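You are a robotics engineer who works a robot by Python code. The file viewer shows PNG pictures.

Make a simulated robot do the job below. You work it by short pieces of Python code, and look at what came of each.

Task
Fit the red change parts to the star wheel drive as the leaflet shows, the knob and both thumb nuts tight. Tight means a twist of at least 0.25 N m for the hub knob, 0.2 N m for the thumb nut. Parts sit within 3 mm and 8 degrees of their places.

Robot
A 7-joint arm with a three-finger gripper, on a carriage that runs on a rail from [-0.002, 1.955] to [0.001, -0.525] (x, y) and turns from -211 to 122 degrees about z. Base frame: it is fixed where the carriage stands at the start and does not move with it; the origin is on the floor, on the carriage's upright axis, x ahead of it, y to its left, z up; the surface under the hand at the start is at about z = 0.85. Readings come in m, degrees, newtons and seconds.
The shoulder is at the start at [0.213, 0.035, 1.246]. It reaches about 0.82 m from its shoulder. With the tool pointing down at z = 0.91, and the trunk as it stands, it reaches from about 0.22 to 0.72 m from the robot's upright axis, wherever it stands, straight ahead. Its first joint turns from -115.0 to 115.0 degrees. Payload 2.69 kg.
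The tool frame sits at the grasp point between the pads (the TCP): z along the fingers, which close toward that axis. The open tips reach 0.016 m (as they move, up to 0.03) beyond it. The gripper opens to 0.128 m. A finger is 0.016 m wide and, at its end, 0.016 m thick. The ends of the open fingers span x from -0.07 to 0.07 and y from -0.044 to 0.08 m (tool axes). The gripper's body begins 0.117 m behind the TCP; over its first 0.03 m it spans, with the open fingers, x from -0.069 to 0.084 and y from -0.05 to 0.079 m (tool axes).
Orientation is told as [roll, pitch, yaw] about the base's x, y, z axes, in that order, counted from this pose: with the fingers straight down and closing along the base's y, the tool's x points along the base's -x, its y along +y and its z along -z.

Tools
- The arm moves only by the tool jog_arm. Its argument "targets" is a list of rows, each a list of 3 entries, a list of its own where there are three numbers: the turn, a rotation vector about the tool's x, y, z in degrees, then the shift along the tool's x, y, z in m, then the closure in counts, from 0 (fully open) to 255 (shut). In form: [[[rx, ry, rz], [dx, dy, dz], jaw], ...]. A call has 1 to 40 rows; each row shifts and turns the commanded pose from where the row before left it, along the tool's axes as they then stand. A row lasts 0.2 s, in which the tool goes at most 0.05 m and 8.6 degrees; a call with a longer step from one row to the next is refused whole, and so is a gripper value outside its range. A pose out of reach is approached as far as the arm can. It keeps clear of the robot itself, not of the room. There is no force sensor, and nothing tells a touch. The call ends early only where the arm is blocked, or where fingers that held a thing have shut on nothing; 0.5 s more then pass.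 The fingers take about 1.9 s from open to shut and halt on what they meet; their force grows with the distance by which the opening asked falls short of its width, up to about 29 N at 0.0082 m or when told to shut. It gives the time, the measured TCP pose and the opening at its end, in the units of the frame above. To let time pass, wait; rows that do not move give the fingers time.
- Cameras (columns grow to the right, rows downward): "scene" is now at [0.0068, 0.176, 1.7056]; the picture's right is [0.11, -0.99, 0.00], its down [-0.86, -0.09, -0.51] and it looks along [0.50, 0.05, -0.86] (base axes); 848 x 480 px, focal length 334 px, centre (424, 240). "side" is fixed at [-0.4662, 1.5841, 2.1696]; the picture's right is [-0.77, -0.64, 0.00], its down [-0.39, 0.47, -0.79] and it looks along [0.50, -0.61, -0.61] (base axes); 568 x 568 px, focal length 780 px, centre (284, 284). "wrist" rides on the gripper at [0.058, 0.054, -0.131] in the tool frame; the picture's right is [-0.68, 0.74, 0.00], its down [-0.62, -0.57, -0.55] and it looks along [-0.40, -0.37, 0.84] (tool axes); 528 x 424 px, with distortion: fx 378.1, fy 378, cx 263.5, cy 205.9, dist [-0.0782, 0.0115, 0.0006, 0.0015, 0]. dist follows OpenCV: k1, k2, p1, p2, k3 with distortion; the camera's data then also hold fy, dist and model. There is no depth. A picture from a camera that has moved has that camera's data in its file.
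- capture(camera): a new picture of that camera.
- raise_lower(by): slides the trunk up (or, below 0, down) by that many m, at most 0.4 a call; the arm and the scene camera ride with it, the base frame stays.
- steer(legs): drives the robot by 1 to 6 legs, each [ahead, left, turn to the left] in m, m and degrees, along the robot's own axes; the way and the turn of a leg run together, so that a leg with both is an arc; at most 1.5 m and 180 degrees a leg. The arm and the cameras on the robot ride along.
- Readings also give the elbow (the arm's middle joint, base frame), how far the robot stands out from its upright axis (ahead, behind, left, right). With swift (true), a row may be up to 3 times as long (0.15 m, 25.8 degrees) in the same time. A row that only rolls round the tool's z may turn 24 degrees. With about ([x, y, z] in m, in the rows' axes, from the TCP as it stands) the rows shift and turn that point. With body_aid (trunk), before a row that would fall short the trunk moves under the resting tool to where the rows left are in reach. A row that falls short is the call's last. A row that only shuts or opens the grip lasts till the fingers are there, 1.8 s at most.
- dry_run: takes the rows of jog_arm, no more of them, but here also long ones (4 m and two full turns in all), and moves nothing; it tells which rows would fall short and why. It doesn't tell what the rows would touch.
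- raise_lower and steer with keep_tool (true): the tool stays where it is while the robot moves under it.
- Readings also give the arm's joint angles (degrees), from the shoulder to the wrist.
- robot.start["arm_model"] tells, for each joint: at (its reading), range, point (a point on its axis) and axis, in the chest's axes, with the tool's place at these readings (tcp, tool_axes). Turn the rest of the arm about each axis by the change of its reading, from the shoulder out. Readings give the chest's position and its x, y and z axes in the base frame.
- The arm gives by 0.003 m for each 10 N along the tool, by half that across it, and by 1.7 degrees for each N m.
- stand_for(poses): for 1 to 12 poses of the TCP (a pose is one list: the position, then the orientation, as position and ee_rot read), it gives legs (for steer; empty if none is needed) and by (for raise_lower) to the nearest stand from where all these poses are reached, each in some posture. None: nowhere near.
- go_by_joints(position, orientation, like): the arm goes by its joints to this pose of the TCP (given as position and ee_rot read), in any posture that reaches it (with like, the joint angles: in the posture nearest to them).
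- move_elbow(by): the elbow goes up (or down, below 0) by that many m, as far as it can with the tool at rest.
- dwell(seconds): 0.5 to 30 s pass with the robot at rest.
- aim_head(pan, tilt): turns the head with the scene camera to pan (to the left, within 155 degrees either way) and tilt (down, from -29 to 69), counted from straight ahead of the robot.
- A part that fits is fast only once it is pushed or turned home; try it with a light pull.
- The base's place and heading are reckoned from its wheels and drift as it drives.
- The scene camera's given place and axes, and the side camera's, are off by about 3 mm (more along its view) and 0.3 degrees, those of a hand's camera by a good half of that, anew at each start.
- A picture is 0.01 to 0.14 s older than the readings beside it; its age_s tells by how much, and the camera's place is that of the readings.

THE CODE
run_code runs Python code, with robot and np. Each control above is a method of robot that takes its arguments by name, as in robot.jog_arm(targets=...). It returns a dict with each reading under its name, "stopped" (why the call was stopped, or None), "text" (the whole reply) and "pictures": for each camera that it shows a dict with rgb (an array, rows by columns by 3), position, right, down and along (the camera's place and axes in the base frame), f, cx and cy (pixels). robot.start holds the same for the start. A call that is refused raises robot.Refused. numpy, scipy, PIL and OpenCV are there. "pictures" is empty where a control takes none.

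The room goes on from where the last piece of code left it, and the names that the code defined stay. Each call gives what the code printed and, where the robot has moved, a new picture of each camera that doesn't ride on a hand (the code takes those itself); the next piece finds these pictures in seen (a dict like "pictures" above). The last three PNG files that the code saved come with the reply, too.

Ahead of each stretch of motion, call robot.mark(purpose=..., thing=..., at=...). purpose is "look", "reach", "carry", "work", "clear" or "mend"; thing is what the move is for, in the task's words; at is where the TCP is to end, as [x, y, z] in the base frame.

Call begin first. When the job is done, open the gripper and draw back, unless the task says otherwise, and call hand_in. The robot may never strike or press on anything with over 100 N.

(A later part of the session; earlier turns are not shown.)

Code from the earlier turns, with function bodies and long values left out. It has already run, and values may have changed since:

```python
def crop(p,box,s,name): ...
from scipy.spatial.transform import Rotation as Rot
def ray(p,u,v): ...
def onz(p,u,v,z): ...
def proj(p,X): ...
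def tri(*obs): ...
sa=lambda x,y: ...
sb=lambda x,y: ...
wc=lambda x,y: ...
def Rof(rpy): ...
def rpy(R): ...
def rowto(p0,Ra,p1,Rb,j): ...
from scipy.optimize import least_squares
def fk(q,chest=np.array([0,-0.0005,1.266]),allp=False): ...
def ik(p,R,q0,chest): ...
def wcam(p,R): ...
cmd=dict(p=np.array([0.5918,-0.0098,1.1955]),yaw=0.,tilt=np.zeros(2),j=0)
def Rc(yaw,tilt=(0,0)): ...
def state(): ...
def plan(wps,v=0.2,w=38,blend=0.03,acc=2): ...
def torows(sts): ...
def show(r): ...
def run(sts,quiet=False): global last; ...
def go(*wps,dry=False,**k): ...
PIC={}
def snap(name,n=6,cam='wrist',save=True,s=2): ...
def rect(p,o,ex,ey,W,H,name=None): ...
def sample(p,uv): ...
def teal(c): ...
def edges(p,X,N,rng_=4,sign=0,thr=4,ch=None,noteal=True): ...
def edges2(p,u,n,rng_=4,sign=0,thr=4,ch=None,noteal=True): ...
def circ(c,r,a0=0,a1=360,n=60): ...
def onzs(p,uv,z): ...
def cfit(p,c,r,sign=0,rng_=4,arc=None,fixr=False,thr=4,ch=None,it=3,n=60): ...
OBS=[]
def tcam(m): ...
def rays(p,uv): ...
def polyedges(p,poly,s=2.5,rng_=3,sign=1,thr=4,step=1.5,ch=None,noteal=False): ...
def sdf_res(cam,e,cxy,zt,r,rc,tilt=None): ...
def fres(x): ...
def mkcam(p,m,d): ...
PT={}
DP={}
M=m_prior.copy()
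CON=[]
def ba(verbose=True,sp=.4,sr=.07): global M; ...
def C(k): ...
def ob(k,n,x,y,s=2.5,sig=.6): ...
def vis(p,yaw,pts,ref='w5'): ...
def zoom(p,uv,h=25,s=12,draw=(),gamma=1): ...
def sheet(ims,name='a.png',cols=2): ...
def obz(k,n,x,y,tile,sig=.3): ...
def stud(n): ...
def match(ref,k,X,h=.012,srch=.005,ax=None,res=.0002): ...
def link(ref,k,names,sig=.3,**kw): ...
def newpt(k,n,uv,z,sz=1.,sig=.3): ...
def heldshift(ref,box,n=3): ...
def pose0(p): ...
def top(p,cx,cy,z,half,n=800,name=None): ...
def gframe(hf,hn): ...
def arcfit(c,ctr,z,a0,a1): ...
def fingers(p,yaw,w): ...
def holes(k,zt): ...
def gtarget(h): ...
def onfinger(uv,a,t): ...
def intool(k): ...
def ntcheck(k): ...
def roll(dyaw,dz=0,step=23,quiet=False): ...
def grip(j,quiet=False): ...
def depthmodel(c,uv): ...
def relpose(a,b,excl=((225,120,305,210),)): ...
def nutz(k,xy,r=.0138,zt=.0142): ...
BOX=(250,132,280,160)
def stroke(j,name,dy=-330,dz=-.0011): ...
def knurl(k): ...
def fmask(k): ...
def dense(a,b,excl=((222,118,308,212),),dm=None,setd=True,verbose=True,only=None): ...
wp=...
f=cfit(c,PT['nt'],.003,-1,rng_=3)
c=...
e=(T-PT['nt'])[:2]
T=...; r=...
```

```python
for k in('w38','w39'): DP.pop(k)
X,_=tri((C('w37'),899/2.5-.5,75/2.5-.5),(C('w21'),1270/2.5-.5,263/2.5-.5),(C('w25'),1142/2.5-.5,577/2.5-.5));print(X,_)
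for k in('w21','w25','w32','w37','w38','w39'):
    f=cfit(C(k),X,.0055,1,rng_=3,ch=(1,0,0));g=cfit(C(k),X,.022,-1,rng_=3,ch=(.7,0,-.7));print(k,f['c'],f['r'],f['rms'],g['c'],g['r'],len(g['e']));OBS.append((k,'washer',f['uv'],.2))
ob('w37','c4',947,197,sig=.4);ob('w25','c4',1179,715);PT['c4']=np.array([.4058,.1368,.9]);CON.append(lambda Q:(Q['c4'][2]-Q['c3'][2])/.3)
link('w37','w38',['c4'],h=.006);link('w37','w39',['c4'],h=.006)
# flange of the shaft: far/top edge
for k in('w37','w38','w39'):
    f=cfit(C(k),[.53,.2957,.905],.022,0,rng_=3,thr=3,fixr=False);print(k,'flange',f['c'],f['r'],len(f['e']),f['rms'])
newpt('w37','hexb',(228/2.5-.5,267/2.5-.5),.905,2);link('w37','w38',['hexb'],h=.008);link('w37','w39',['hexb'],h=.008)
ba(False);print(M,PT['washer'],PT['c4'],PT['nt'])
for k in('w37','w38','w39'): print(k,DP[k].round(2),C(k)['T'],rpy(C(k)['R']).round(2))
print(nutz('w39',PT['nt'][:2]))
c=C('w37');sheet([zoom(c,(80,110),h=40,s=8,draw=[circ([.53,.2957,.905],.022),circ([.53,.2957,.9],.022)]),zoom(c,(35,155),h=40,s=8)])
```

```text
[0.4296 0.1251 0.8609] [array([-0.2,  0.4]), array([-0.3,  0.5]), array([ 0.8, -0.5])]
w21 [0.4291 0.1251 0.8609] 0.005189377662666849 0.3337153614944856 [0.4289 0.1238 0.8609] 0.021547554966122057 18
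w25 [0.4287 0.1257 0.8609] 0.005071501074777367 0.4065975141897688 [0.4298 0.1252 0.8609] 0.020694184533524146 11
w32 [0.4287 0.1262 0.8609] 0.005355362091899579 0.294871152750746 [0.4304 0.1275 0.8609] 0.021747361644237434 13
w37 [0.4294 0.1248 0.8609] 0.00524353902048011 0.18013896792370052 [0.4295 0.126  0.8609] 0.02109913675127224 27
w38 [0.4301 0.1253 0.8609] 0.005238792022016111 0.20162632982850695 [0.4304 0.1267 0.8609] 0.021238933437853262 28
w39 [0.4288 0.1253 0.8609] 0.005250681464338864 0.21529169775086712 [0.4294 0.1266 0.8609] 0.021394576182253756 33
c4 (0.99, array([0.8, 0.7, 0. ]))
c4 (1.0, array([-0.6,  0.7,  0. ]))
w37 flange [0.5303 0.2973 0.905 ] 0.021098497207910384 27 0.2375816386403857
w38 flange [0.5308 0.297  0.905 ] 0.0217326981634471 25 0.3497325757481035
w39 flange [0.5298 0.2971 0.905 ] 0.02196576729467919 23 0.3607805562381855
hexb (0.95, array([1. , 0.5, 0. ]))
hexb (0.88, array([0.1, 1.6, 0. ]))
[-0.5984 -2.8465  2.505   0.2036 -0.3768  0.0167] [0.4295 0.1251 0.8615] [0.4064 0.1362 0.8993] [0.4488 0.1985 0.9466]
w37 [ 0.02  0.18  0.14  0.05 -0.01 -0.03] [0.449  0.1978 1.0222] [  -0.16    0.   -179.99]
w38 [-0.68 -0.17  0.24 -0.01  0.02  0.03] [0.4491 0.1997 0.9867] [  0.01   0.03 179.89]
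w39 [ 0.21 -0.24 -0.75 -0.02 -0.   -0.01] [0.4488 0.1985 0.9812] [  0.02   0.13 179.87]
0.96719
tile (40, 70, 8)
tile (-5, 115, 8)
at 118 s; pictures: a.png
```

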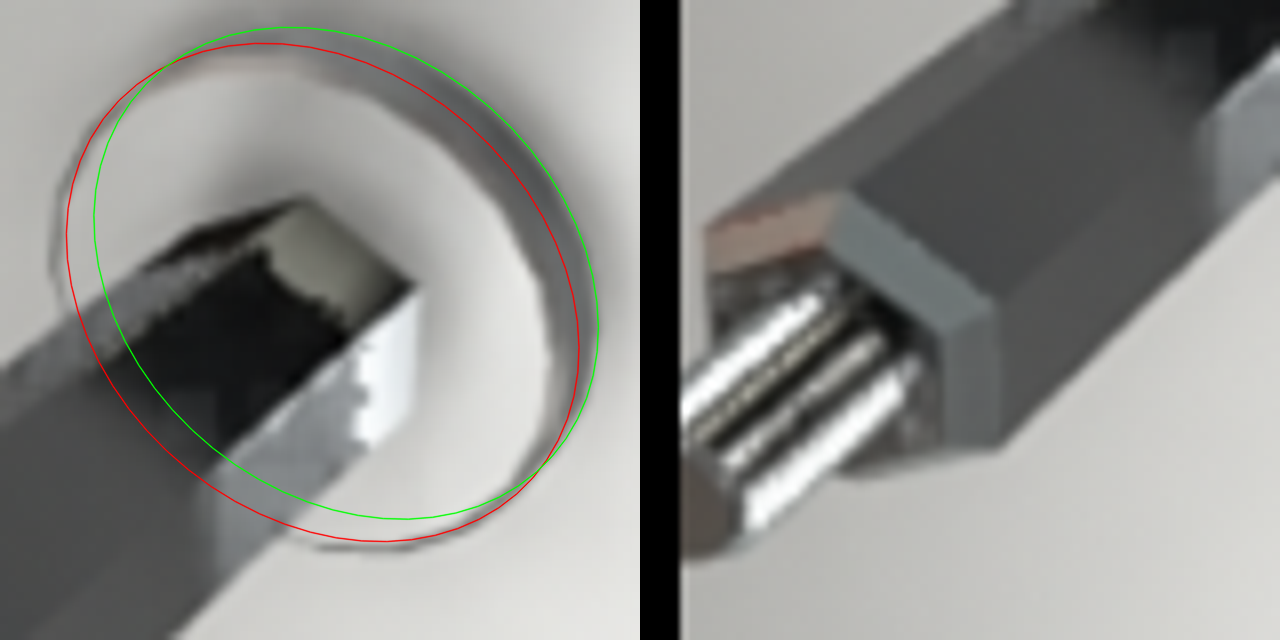

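```python
def roll(dyaw,dz=0,step=23,quiet=False,dxy=(0,0)):
    n=1
    while True:
        k=np.arange(n);wt=np.minimum(1,np.minimum(k+1,n-k)/2)
        if wt.sum()*step>=abs(dyaw): break
        n+=1
    s=np.tile(state(),(n,1));s[:,:4]+=np.outer(np.cumsum(wt)/wt.sum(),[dxy[0],dxy[1],dz,dyaw])
    r=run(s,True);lag=round((r['ee_rot'][2]-cmd['yaw']+180)%360-180,2)
    if not quiet: show(r);print('   lag',lag)
    return r,lag
def dm2(c,uv):
    X=depthmodel(c,uv);d=rays(c,uv);o=c['position']
    t=((np.array([.5303,.2965])-o[:2])@d[:,:2].T)/(d[:,:2]**2).sum(1);Y=o+d*t[:,None]
    X[(np.linalg.norm(Y[:,:2]-[.5303,.2965],axis=1)<.016)&(Y[:,2]>.905)&(Y[:,2]<1.02)]=np.nan;return X
r,lag=roll(-336,-.0005,dxy=(.0006,0));print(knurl('w39'));snap('w40',save=False);print(knurl('w40'))
grip(182,True);roll(336);snap('w41',save=False);dense('w39','w41',dm=dm2);print(nutz('w39',PT['nt'][:2]),nutz('w41',PT['nt'][:2]))
crop(PIC['w41'],(0,0,528,424),2,'a.png')
```

```text
t 122.0 p [0.45, 0.1977, 0.9787] rot [0.1, 0.0, -156.0] w 0.0265 q [-51.9, 37.4, 21.8, 123.1, -10.6, 40.9, 159.7] stop None | cmd [0.4485 0.1985 0.9788] -156.0 220 err mm [ 1.5 -0.8 -0.1]
   lag 0.0
(np.float64(4.99), np.float64(21.9), array([-0.13, -0.13]))
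(np.float64(5.41), np.float64(16.8), array([-0.21, -0.29]))
t 126.1 p [0.4498, 0.1997, 0.9778] rot [0.0, 0.1, 179.9] w 0.0366 q [-3.6, -35.8, 21.4, 124.1, -10.4, 39.9, -150.8] stop None | cmd [0.4485 0.1985 0.9788] 180.0 182 err mm [ 1.3  1.2 -1. ]
   lag -0.1
dense w39 w41 2321 0.5 [-0.92  0.12  0.06 -0.02 -0.05 -0.18] [0.4486 0.1992 0.9785] [ -0.03   0.16 179.78] lag -0.22
0.96719 0.96611
at 126 s; pictures: scene, side, a.png
```

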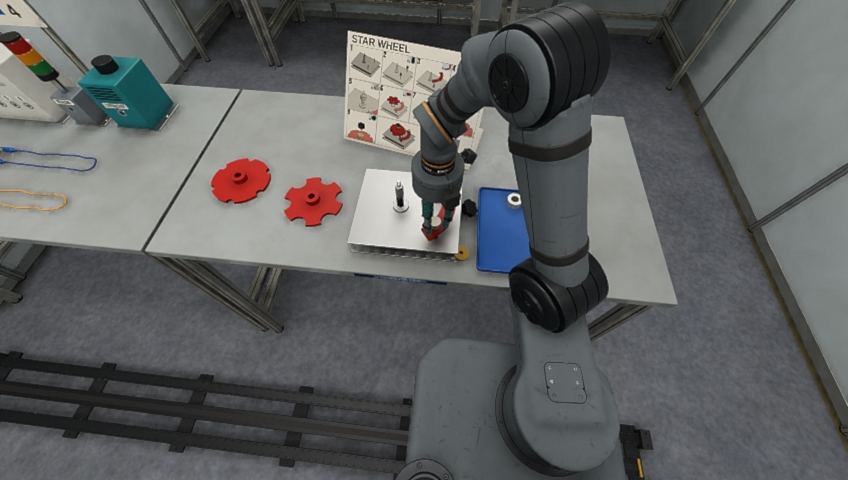

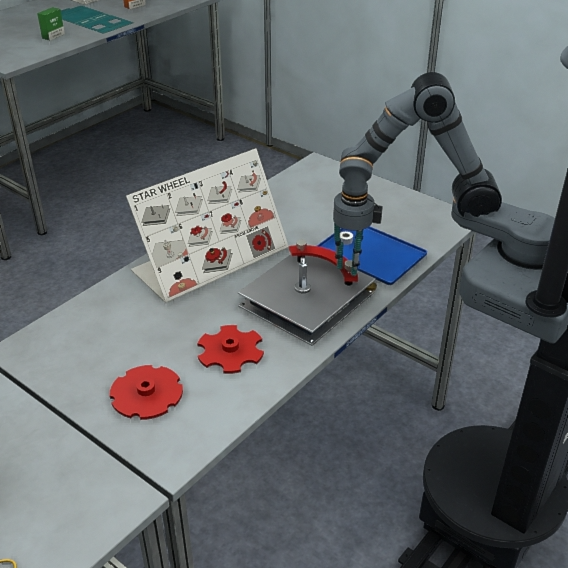

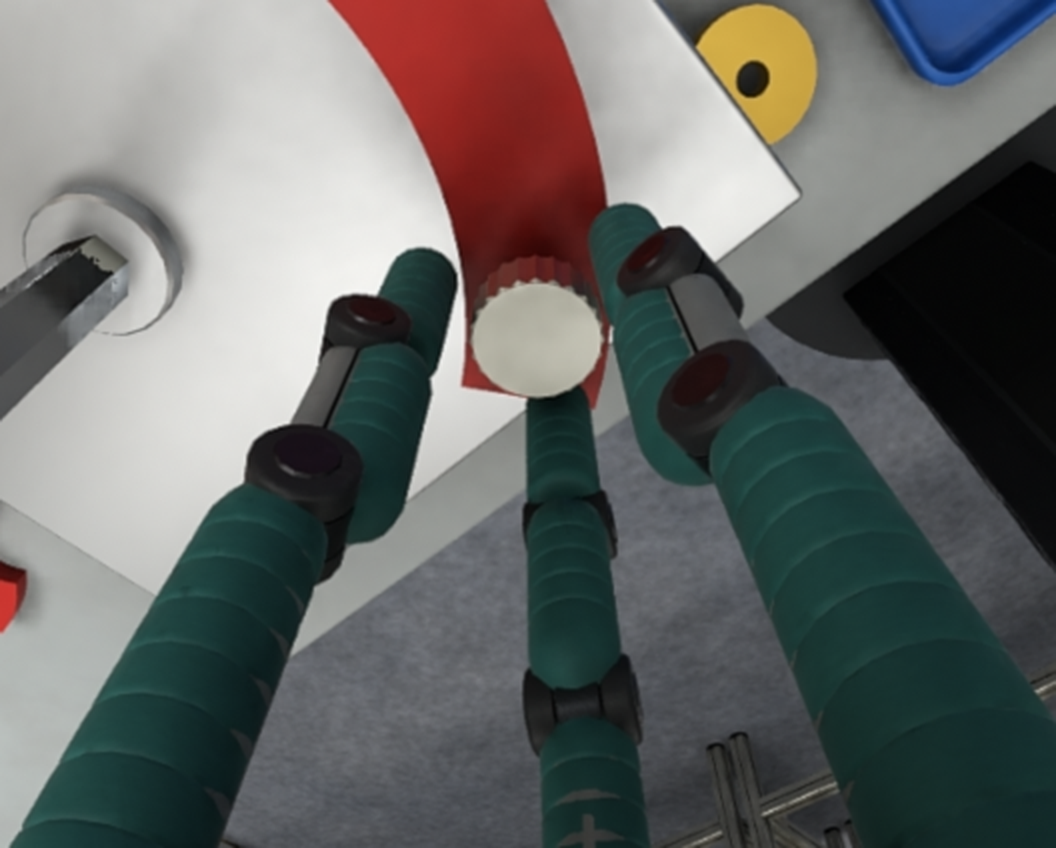

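```python
for i in range(3):
    grip(218,True);snap('_g',n=3,save=False);a=knurl('_g')[0]
    r,lag=roll(-337,-.0011);snap('_h',n=3,save=False);sl=(knurl('_h')[0]-a+7.5)%15-7.5;print('   slip',sl)
    if r['stopped'] or abs(sl)>2.5 or lag>.5: break
    if i<2:
        grip(182,True);roll(337,.0004,quiet=True);snap('_b',save=False);dense('w41','_b',dm=dm2);print('top',nutz('_b',PT['nt'][:2]))
```

```text
t 130.7 p [0.4483, 0.1988, 0.9771] rot [0.0, 0.1, -157.4] w 0.0265 q [-51.9, 37.4, 21.9, 123.6, -10.4, 40.0, 161.7] stop None | cmd [0.4485 0.1985 0.9777] -157.0 218 err mm [-0.2  0.3 -0.6]
   lag -0.4
   slip -0.11999999999999922
dense w41 _b 2530 0.47 [-0.26  0.08  0.73  0.    0.1  -0.03] [0.4483 0.1988 0.977 ] [ -0.23  -0.02 179.98] lag -0.02
top 0.96492
t 139.6 p [0.4478, 0.1982, 0.9747] rot [-0.1, 0.2, -157.3] w 0.0264 q [-52.4, 38.2, 22.3, 123.4, -10.0, 39.7, 161.0] stop None | cmd [0.4485 0.1985 0.977 ] -157.0 218 err mm [-0.7 -0.3 -2.3]
   lag -0.3
   slip -0.3100000000000005
dense w41 _b 2516 0.53 [-0.46  0.22 -0.48 -0.03  0.13 -0.04] [0.4489 0.1989 0.9757] [  -0.05    0.03 -179.88] lag 0.12
top 0.96373
t 148.9 p [0.4485, 0.1993, 0.9752] rot [-0.1, 0.2, -157.2] w 0.0265 q [-51.3, 36.7, 22.2, 124.1, -9.9, 38.9, 161.7] stop None | cmd [0.4485 0.1985 0.9763] -157.0 218 err mm [ 0.   0.8 -1.1]
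   lag -0.2
   slip -0.29000000000000004
at 149 s; pictures: scene, side
```

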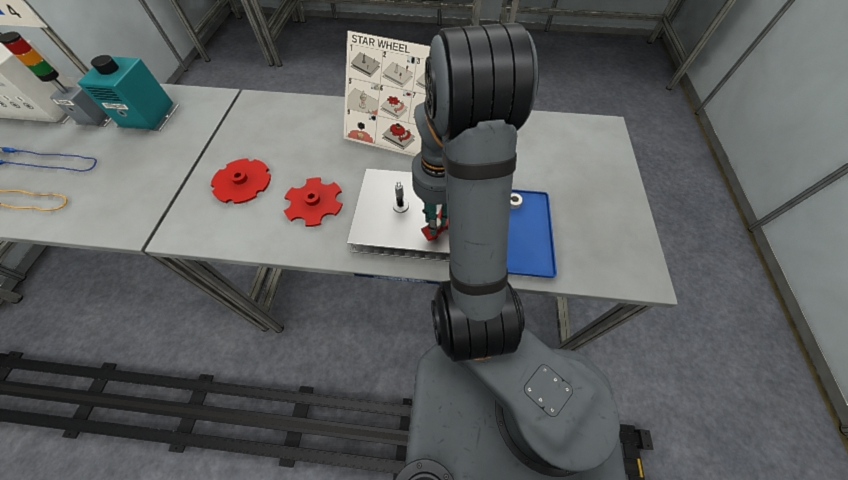

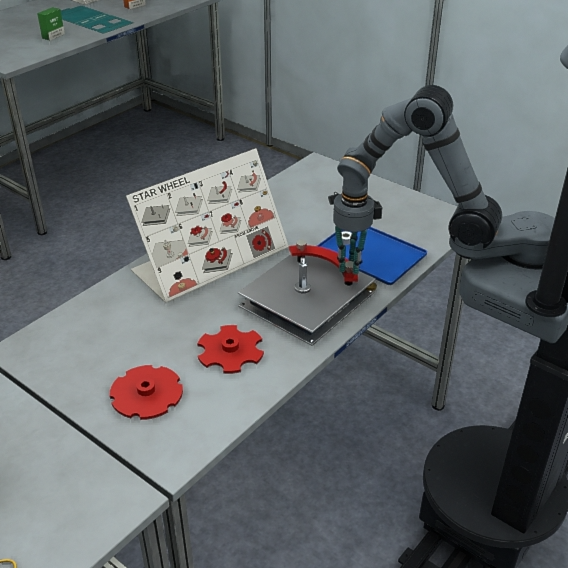

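```python
grip(182,True);roll(272,.0006,quiet=True);snap('w42',s=2.5)
robot.mark(purpose='work',thing='tighten the second thumb nut',at=[0.4488,0.1984,0.976])
grip(255,True);snap('u0',n=4,save=False);a=knurl('u0')[0];nslip=0
for i,dy in enumerate([-112,-37,-22,-22,-22,-22]):
    r,lag=roll(dy,dy/360*.00125 if not nslip else 0,step=15,quiet=True);k='u%d'%(i+1);snap(k,n=4,save=False);b=knurl(k)[0];sl=(b-a+7.5)%15-7.5;a=b
    print(k,cmd['yaw'],r['position'],'lag',lag,'slip',round(sl,1),r['stopped'])
    if abs(sl)>2 or lag>.35: nslip+=1
    if nslip>=2 or r['stopped']: break
lastk=k
```

```text
u1 3.0 [0.4501, 0.1985, 0.9757] lag 0.5 slip -4.0 None
u2 -34.0 [0.4499, 0.1984, 0.9756] lag -0.1 slip -1.4 None
u3 -56.0 [0.4501, 0.1984, 0.9756] lag 0.2 slip -6.5 None
at 157 s; pictures: scene, side, w42.png
```

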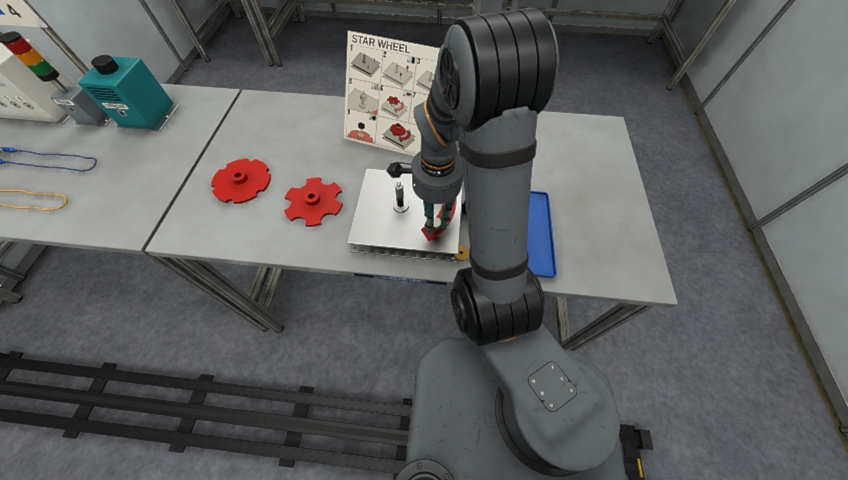

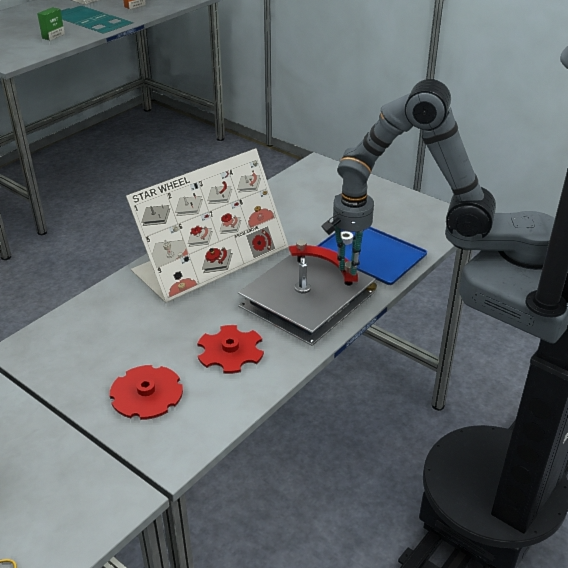

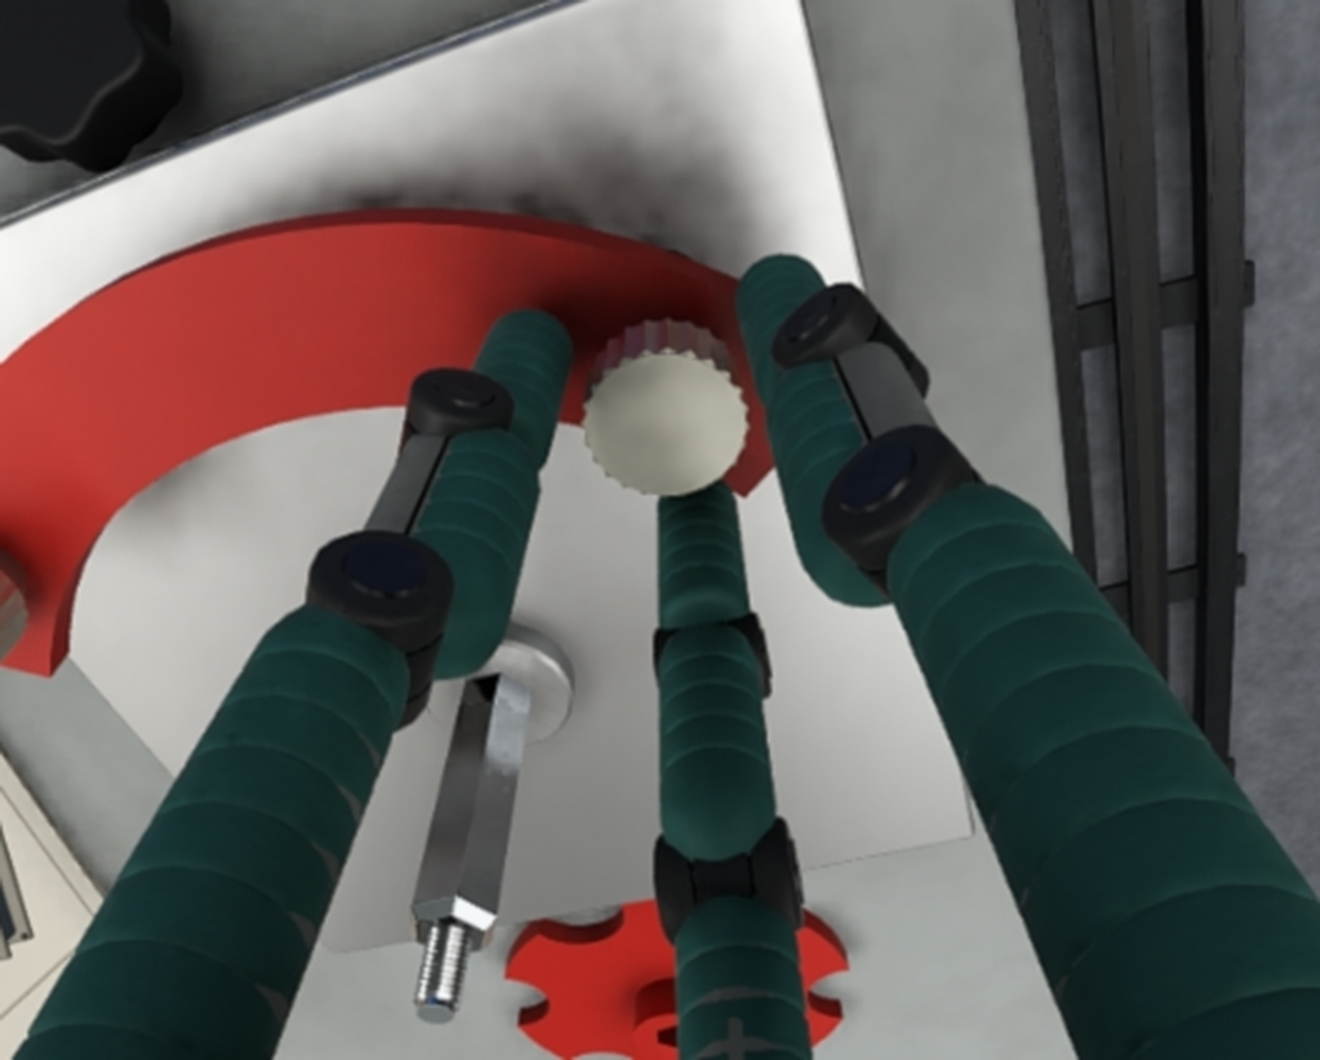

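```python
prev=lastk
for i in range(4,7):
    r,lag=roll(-6,quiet=True);k='u%d'%i;snap(k,n=4,save=False);b=knurl(k)[0];print(k,lag,round((b-a+7.5)%15-7.5,1));a=b;prev=k
    if lag>=.5: break
robot.mark(purpose='clear',thing='second thumb nut',at=[0.4488,0.1984,1.02])
grip(170);snap('u9',s=2);dense(prev,'u9');print(rpy(C(prev)['R']),knurl('u9'))
```

```text
u4 0.1 -6.1
u5 0.3 -5.4
u6 0.4 -5.6
t 159.5 p [0.447, 0.1991, 0.9746] rot [0.2, 0.0, -74.2] w 0.0425 q [-40.2, 20.2, 20.1, 127.9, -9.4, 37.0, 84.7] stop None | cmd [0.4485 0.1985 0.9765] -74.0 170 err mm [-1.5  0.6 -1.9]
dense u6 u9 2259 0.56 [ 1.08  0.12  0.87  0.08  0.08 -0.08] [0.4486 0.1992 0.9758] [  0.06   0.11 -74.23] lag -0.23
[  0.0481   0.0973 -73.6405] (np.float64(-0.97), np.float64(14.5), array([-1.99, -0.16]))
at 160 s; pictures: scene, side, u9.png
```

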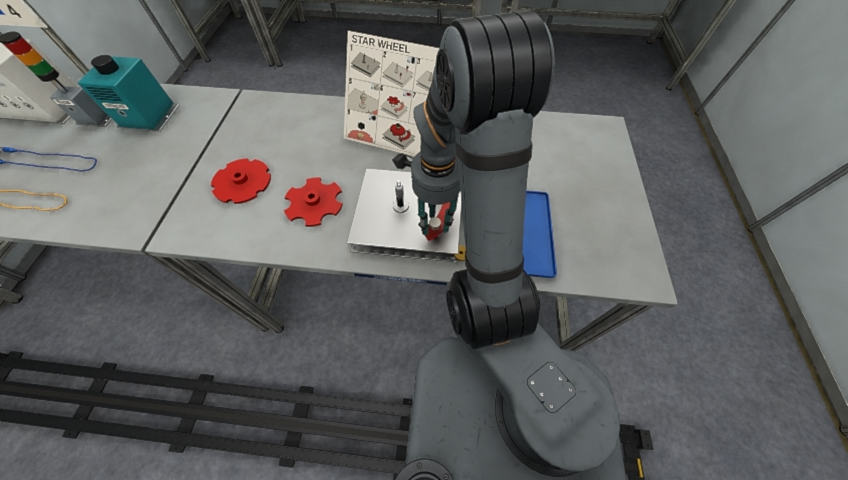

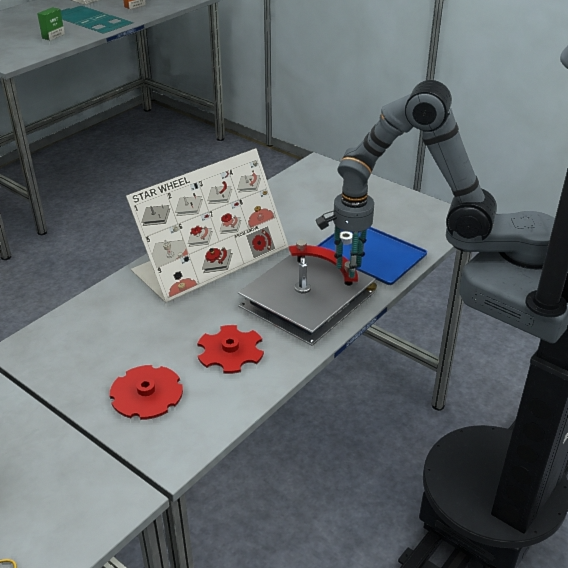

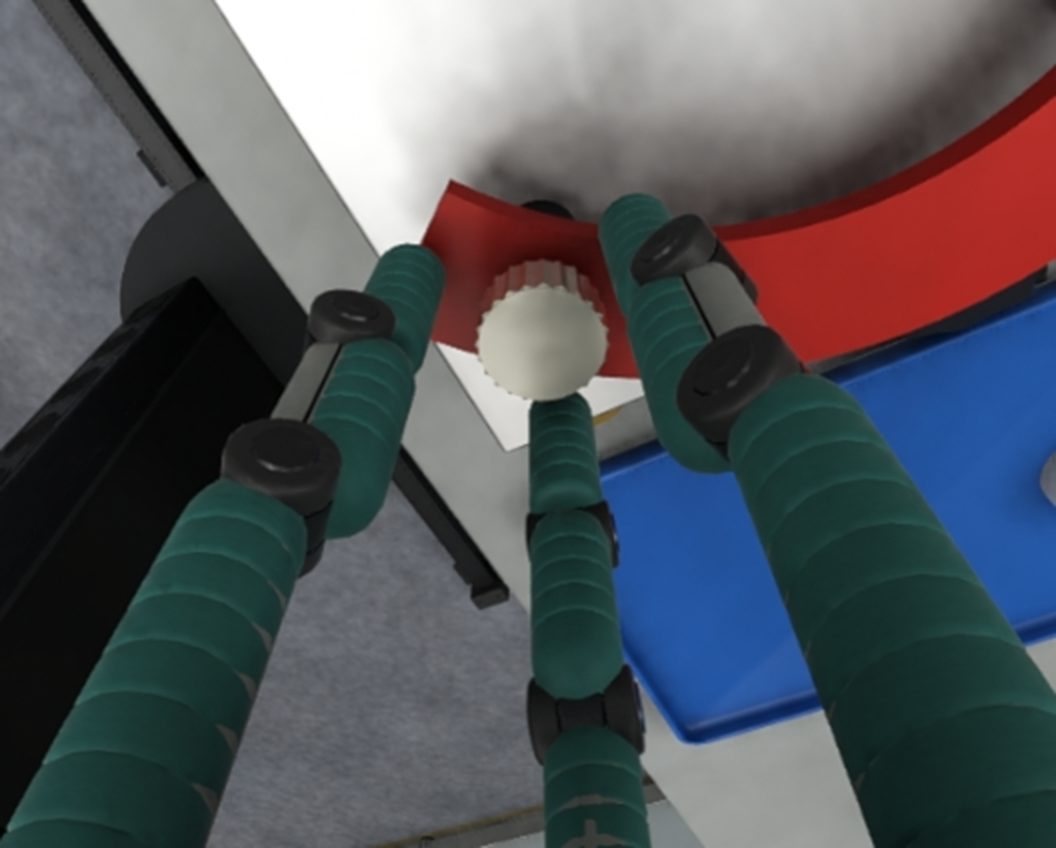

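```python
sheet([zoom(C('w25'),(202,381),h=30,s=10),zoom(C('w42'),(180,383),h=30,s=10),zoom(C('w37'),(28,160),h=30,s=10),zoom(C('w42'),(203,274),h=30,s=10)])
```

```text
tile (172, 351, 10)
tile (150, 353, 10)
tile (-2, 130, 10)
tile (173, 244, 10)
at 160 s; pictures: a.png
```

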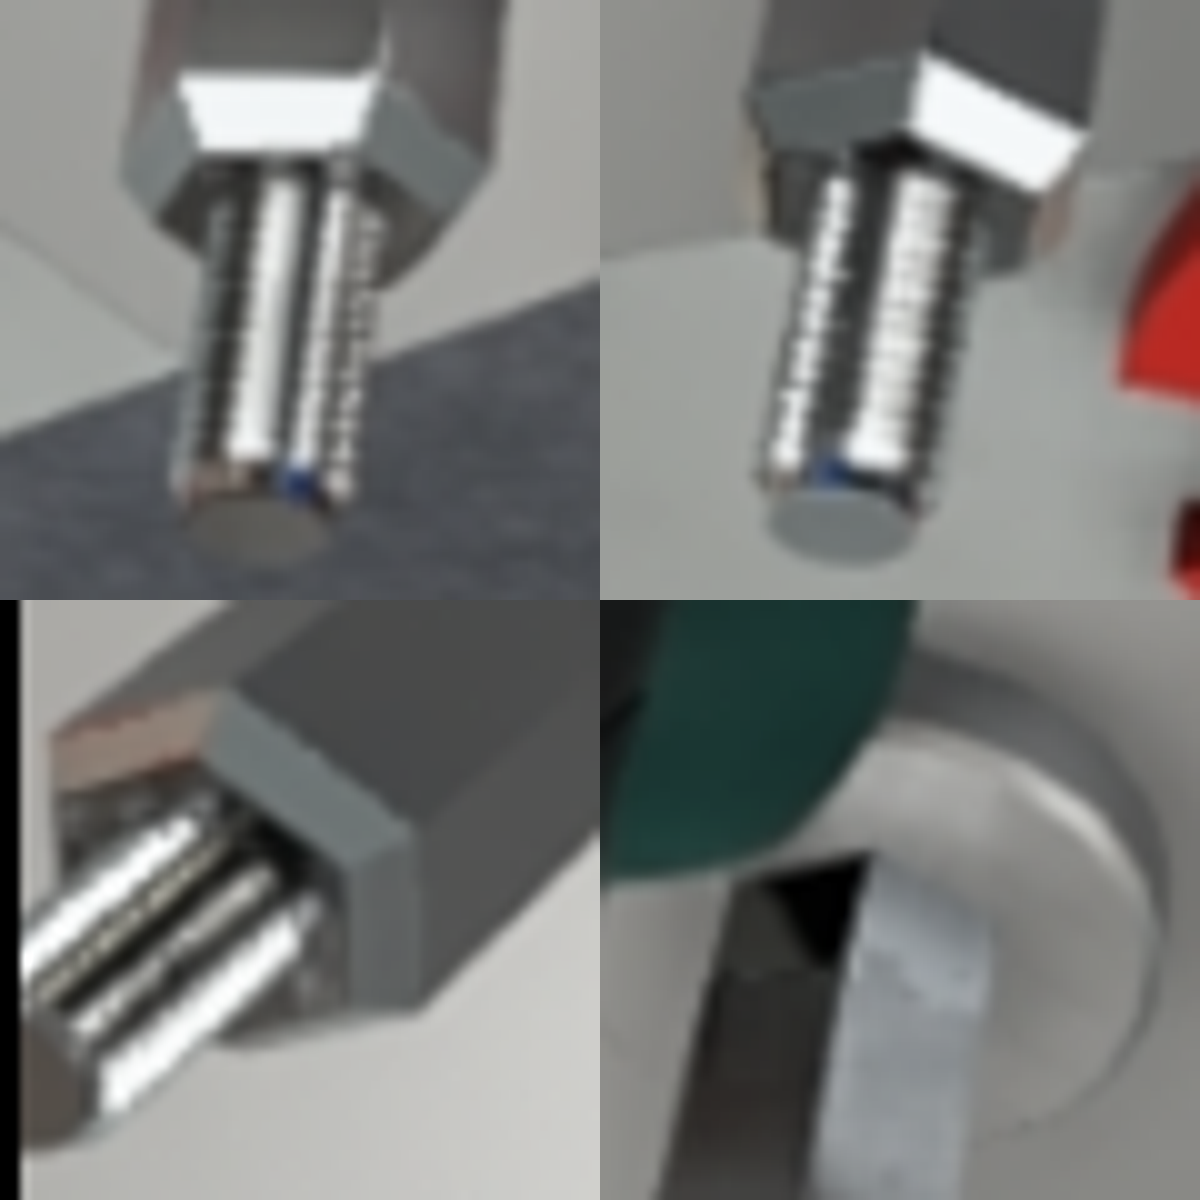

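```python
def tz(tile,x,y): return np.array([tile[0]+x/tile[2]-.5,tile[1]+y/tile[2]-.5])
A_,B_,C_,D_,E_,F_=(172,351,10),(150,353,10),(-2,130,10),(173,244,10),(40,70,8),(175,250,8)
HV=[('w25','lo',tz(A_,*q)) for q in((122,172),(178,72),(381,74),(492,166))]+[('w25','up',tz(A_,*q)) for q in((155,222),(201,150),(359,152),(446,222))]\
 +[('w42','lo',tz(B_,*q)) for q in((150,97),(324,53),(488,133))]+[('w42','up',tz(B_,*q)) for q in((172,160),(308,128),(437,193))]\
 +[('w37','lo',tz(C_,*q)) for q in((50,140),(228,88),(415,225),(425,410))]+[('w37','up',tz(C_,*q)) for q in((55,197),(200,157),(346,265),(350,410))]\
 +[('w42','b',tz(D_,*q)) for q in((130,282),(277,250),(395,328))]+[('w37','b',tz(E_,*q)) for q in((304,196),(420,285))]+[('w25','b',tz(F_,*q)) for q in((362,170),(437,240))]
PT['st']=np.array([.53,.2965,1.0]);obz('w25','st',259,535,A_);obz('w42','st',241,528,B_)
ob('w42','c1',971,833);ob('w42','c2',329,953,sig=1);ob('w42','gin',50,676,sig=1);OBS.pop()
# held-nut constraint: tool sits on the stud axis
PT['nutN']=np.r_[PT['nt'][:2],.9625];f=cfit(C('w42'),PT['nutN'],.0138,0,rng_=3);OBS.append(('w42','nutN',f['uv'],.5));CON.append(lambda Q:np.r_[(Q['nutN']-Q['nt'])[:2]/.15,(Q['nutN'][2]-962.3)/.5])
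ba(False);print(M,PT['st'],DP['w25'],DP['w42'])
def hexv(x,lv):
    z,R={'lo':(x[3],x[6]),'up':(x[4],x[7]),'b':(x[5],x[6])}[lv];a=np.radians(x[2]+60*np.arange(6))
    return np.c_[x[0]+R*np.cos(a),x[1]+R*np.sin(a),np.full(6,z)]/1000
def hres(x):
    o=[]
    for k,lv,uv in HV:
        d=proj(C(k),hexv(x,lv))-uv;o.append(d[np.linalg.norm(d,axis=1).argmin()])
    return np.ravel(o)
best=min((least_squares(hres,[*PT['st'][:2]*1000,a,978,982,908,10,8],loss='soft_l1',f_scale=.5) for a in(0,15,30,45)),key=lambda f:f.cost)
HX=best.x;print(HX,best.fun.std());print(best.fun.reshape(-1,2).round(1).tolist())
```

```text
[-0.5776 -2.8379  2.6861  0.2068 -0.3841  0.0174] [0.5296 0.2959 1.0022] [ 0.1255 -0.2583  0.2182 -0.008  -0.0079  0.0474] [-0.4098 -0.2379 -0.3246  0.0006  0.031   0.031 ]
[529.9124 295.7944   0.2467 980.3965 983.7419 909.3091  10.9341   8.5077] 0.4932231884847221
[[-0.2, 0.3], [0.7, 0.5], [-0.5, -0.1], [0.1, 0.1], [-0.3, 0.4], [0.2, 0.0], [-0.6, -0.5], [-0.1, -0.2], [-0.6, -1.9], [-0.2, -0.7], [-0.6, -0.7], [-0.3, -1.1], [-0.0, -0.3], [-0.3, -0.7], [-0.1, -0.1], [0.1, 0.3], [0.3, 0.9], [-0.4, 0.4], [-0.0, 0.2], [-0.4, 0.5], [-0.1, 0.8], [-0.1, 0.5], [-0.3, -0.0], [-0.8, -0.2], [-0.4, -0.3], [0.5, 0.4], [-0.3, 0.9], [0.5, -0.3], [0.1, 0.2]]
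at 160 s; pictures: none, as the robot has not moved
```

```python
c=C('w34')
for z in(.852,.854,.856):
    f=cfit(c,np.r_[PT['collar'][:2],z],.020,-1,rng_=2,arc=(120,240),fixr=True,ch=(1,0,0));print(z,f['c'])
print(cfit(c,PT['collar'],.01125,1)['c'],PT['collar'])
robot.mark(purpose='reach',thing='white collar',at=[0.6103,-0.0148,0.889])
r=go(dict(z=1.025,b=.022,j=160),dict(p=[0.6103,-0.0148,1.005],yaw=-70,j=142,b=.05),dict(z=0.925))
snap('w43',s=2);c=C('w43');f=cfit(c,PT['collar'],.01125,1);print(f['c'],f['r'],c['T'])
e=(f['c']-c['T'])[:2]
if np.linalg.norm(e)<.004:
    r=go(dict(p=np.r_[cmd['p'][:2]+e*.6,0.889]),v=.1);r=grip(200);snap('w44',s=2)
```

```text
0.852 [ 0.6092 -0.0168  0.852 ]
0.854 [ 0.6088 -0.0149  0.854 ]
0.856 [ 0.6084 -0.013   0.856 ]
[ 0.6086 -0.0148  0.8742] [ 0.6103 -0.0147  0.8742]
t 162.3 p [0.6079, -0.0147, 0.9229] rot [-0.1, -0.2, -70.0] w 0.0571 q [-12.4, 19.3, 43.5, 97.0, -12.1, 46.0, 51.3] stop None | cmd [ 0.6103 -0.0148  0.925 ] -70.0 142 err mm [-2.4  0.1 -2.1]
[ 0.6101 -0.0147  0.8742] 0.011364124144413517 [ 0.6087 -0.0147  0.9231]
t 163.6 p [0.6119, -0.0138, 0.8936] rot [0.9, -0.2, -69.8] w 0.0579 q [-12.9, 20.0, 47.8, 97.4, -9.7, 39.4, 52.3] stop None | cmd [ 0.6112 -0.0148  0.889 ] -70.0 142 err mm [0.7 1.  4.6]
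t 168.7 p [0.6152, -0.0136, 0.8931] rot [1.2, -0.2, -69.7] w 0.0418 q [-12.7, 19.9, 47.8, 97.1, -9.4, 39.4, 51.7] stop None | cmd [ 0.6112 -0.0148  0.889 ] -70.0 200 err mm [4.  1.2 4.1]
at 169 s; pictures: scene, side, w43.png, w44.png
```

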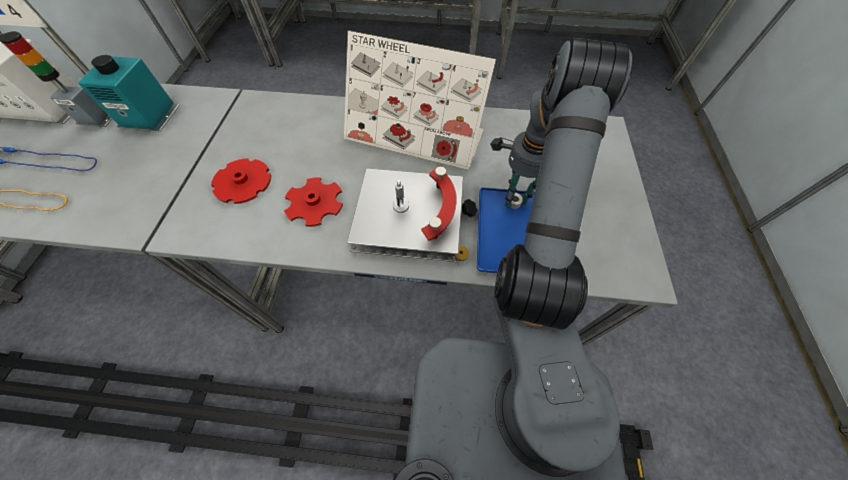

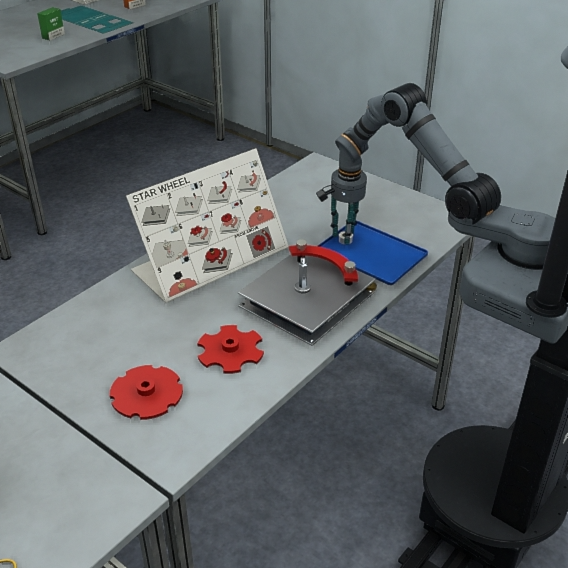

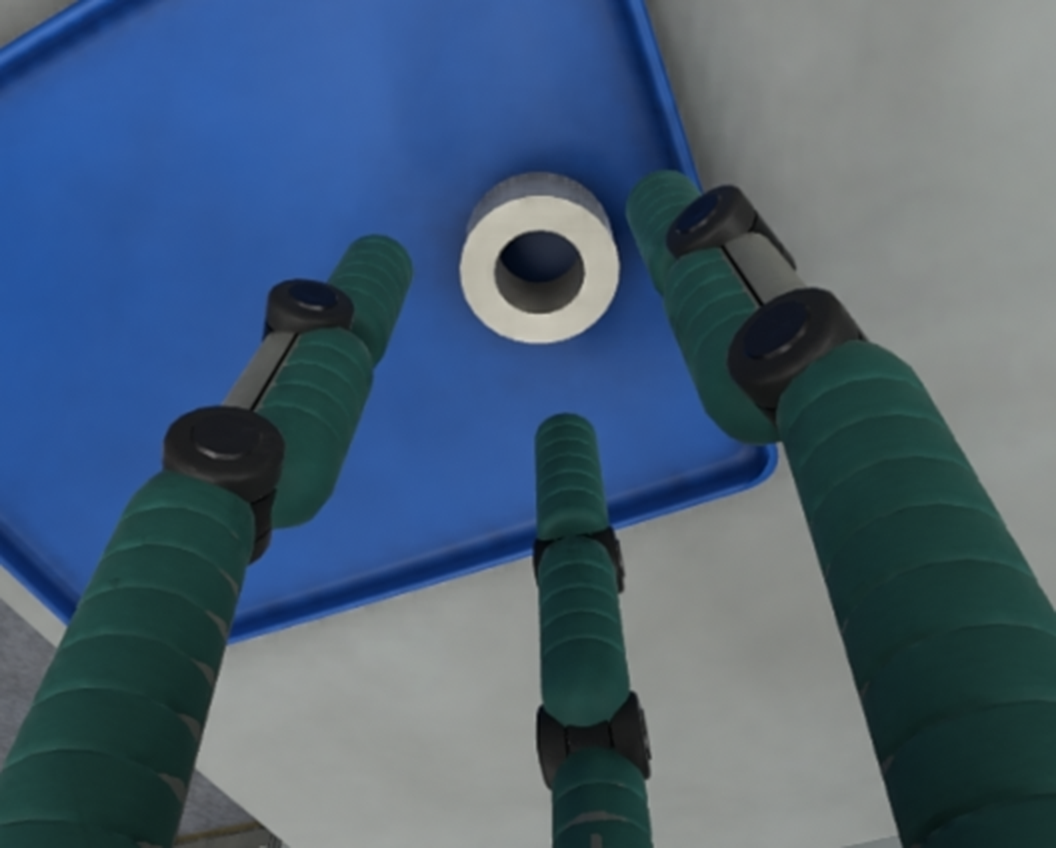

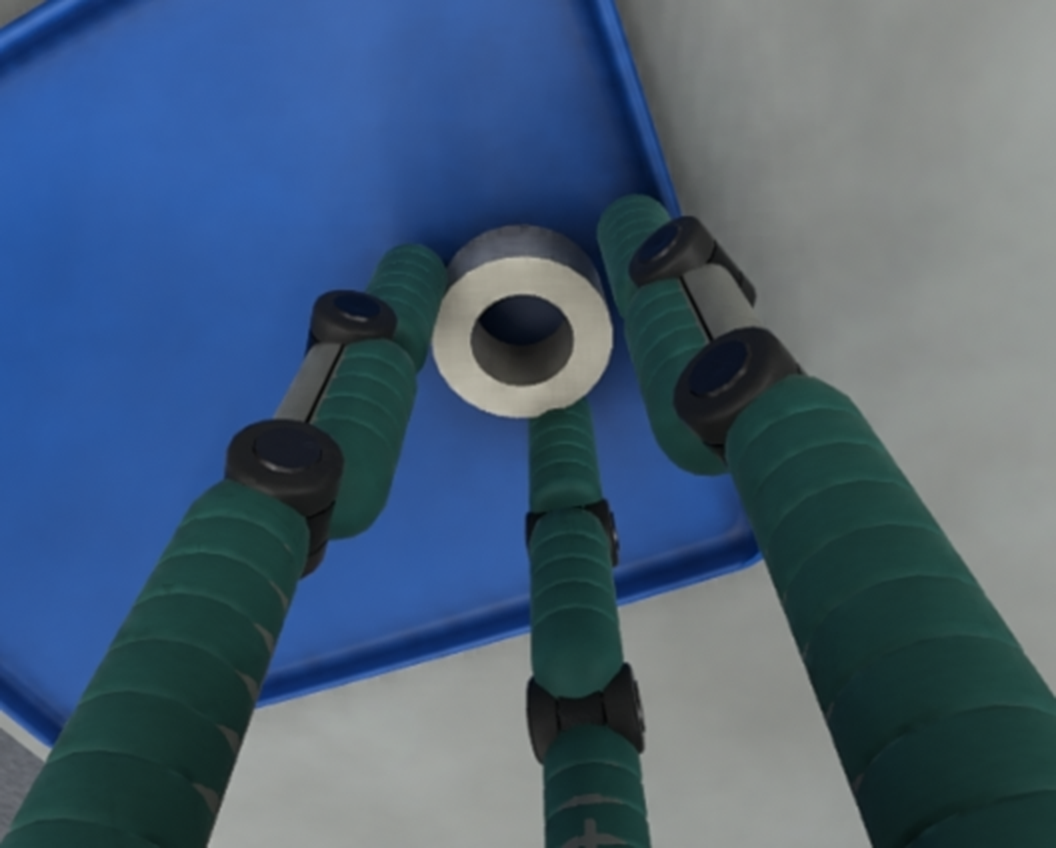

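```python
robot.mark(purpose='mend',thing='white collar: fingertip off the tray rim',at=[0.6105,-0.0148,0.895])
r=go(dict(p=[0.6105,-0.0148,0.8952],j=170),v=.02)
snap('w45',save=False)
r=grip(198);snap('w46',s=2)
f=cfit(intool('w46'),[0,0,.02],.0113,1,rng_=6);print(f['c'],f['r'],f['rms'])
f=cfit(intool('w46'),[0,0,.04],.020,-1,rng_=4,arc=(130,230),fixr=True,ch=(1,0,0));print(f['c'],f['r'],f['rms'])
dense('w43','w46')
```

```text
t 170.6 p [0.6095, -0.0145, 0.8939] rot [0.0, 0.2, -69.9] w 0.0429 q [-12.5, 19.7, 47.7, 96.9, -10.2, 41.1, 51.9] stop None | cmd [ 0.6105 -0.0148  0.8952] -70.0 170 err mm [-1.   0.3 -1.3]
t 171.4 p [0.6091, -0.016, 0.8954] rot [0.0, 0.2, -69.9] w 0.0383 q [-12.5, 19.7, 47.6, 96.8, -10.4, 41.4, 51.9] stop None | cmd [ 0.6105 -0.0148  0.8952] -70.0 198 err mm [-1.4 -1.2  0.2]
[0.0005 0.0006 0.02  ] 0.01133888932851028 0.10370821766869372
[0.0003 0.0005 0.04  ] 0.019999999981985855 0.17440896952110851
dense w43 w46 2209 1.53 [-1.6   0.42  2.7   2.29 -0.33  0.47] [ 0.6082 -0.0153  0.8981] [  1.07   2.24 -69.48] lag 0.52
at 171 s; pictures: scene, side, w46.png
```

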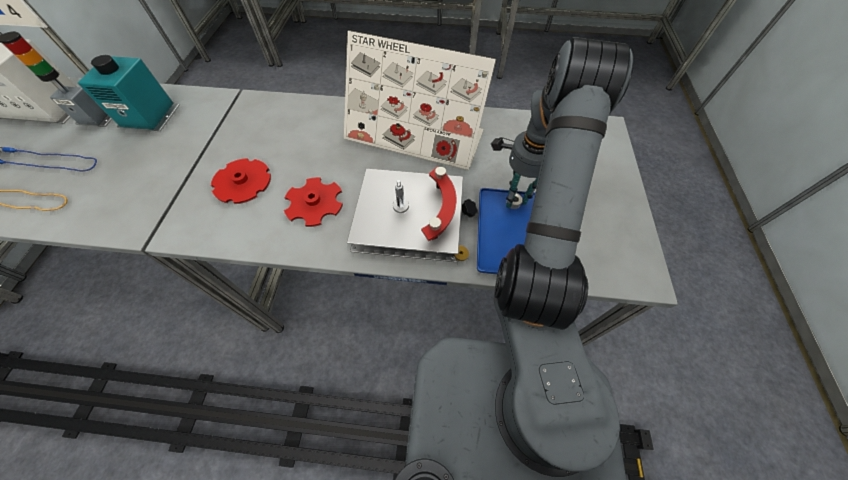

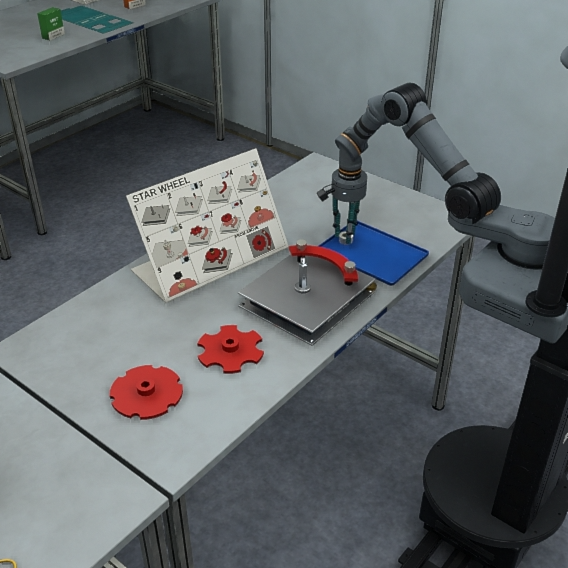

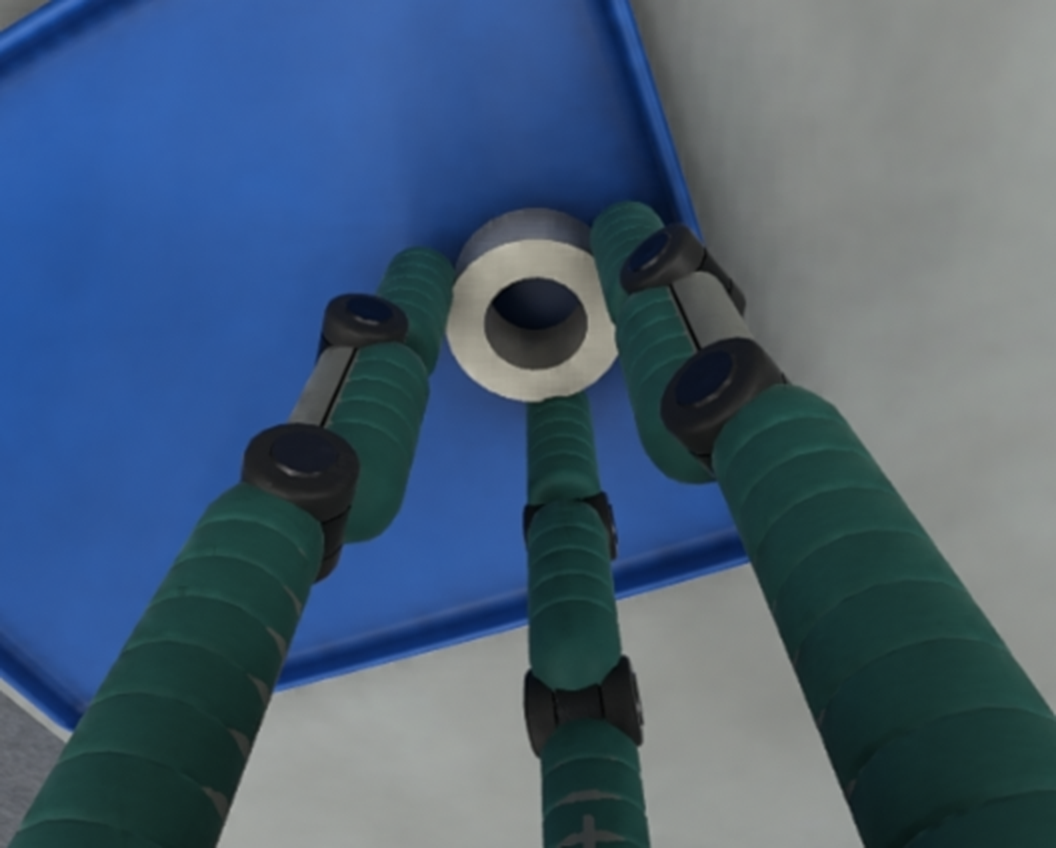

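```python
robot.mark(purpose='carry',thing='white collar onto the shaft',at=[0.5298,0.2958,0.951])
r=go(dict(z=0.96,b=.05),dict(p=[0.5298,-0.0148,1.085],yaw=-60))
p_before=np.array(r['position']);b0=np.array(r['robot x, y, heading'])
r=robot.steer(legs=[[0,0.3106,0]]);last=r;print(r['text'])
b1=np.array(r['robot x, y, heading'])
def rebase(b0,b1):
    a=b1[2]-b0[2];Rz=Rot.from_euler('z',a,degrees=True).as_matrix()
    cmd['p']=Rz@(cmd['p']-np.r_[b0[:2],0])+np.r_[b1[:2],0];cmd['yaw']+=a
rebase(b0,b1);show(r)
snap('x0',s=2.5);c=C('x0')
sheet([zoom(c,proj(c,[.5298,.2958,.97])[0],h=50,s=8,draw=[hexv(HX,'lo'),hexv(HX,'up'),circ(PT['st'],.004),circ([.5298,.2958,.909],.022)])],cols=1)
```

```text
t 173.4 p [0.5281, -0.0157, 1.0847] rot [-0.3, 0.0, -60.0] w 0.0383 q [-9.8, 17.1, 12.6, 107.0, -19.9, 71.2, 33.1] stop None | cmd [ 0.5298 -0.0148  1.085 ] -60.0 198 err mm [-1.7 -0.9 -0.3]
clock: 175.6
position: [0.5281, 0.2911, 1.084]
ee_rot: [0.0, 0.1, -60.2]
gripper_width: 0.0383
joint angles: [-9.7, 17.2, 12.7, 107.0, -19.8, 71.1, 33.0]
elbow: [0.3096, 0.3195, 1.4492]
trunk travel left (down, up): [-0.793, 0.197]
robot x, y, heading: [-0.0005, 0.306, 0.1]
stands out: [0.598, 0.218, 1.856, 1.044]
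chest position: [-0.0005, 0.3065, 1.1759]
chest axes: [[1.0, -0.0001, 0.0], [0.0001, 1.0, 0.0011], [0.0, -0.0011, 1.0]]
head pan, tilt: [6.1, 59.5]
t 175.6 p [0.5281, 0.2911, 1.084] rot [0.0, 0.1, -60.2] w 0.0383 q [-9.7, 17.2, 12.7, 107.0, -19.8, 71.1, 33.0] stop None | cmd [0.5295 0.292  1.085 ] -60.0 198 err mm [-1.4 -0.9 -1. ]
tile (216, 41, 8)
at 176 s; pictures: scene, side, x0.png, a.png
```

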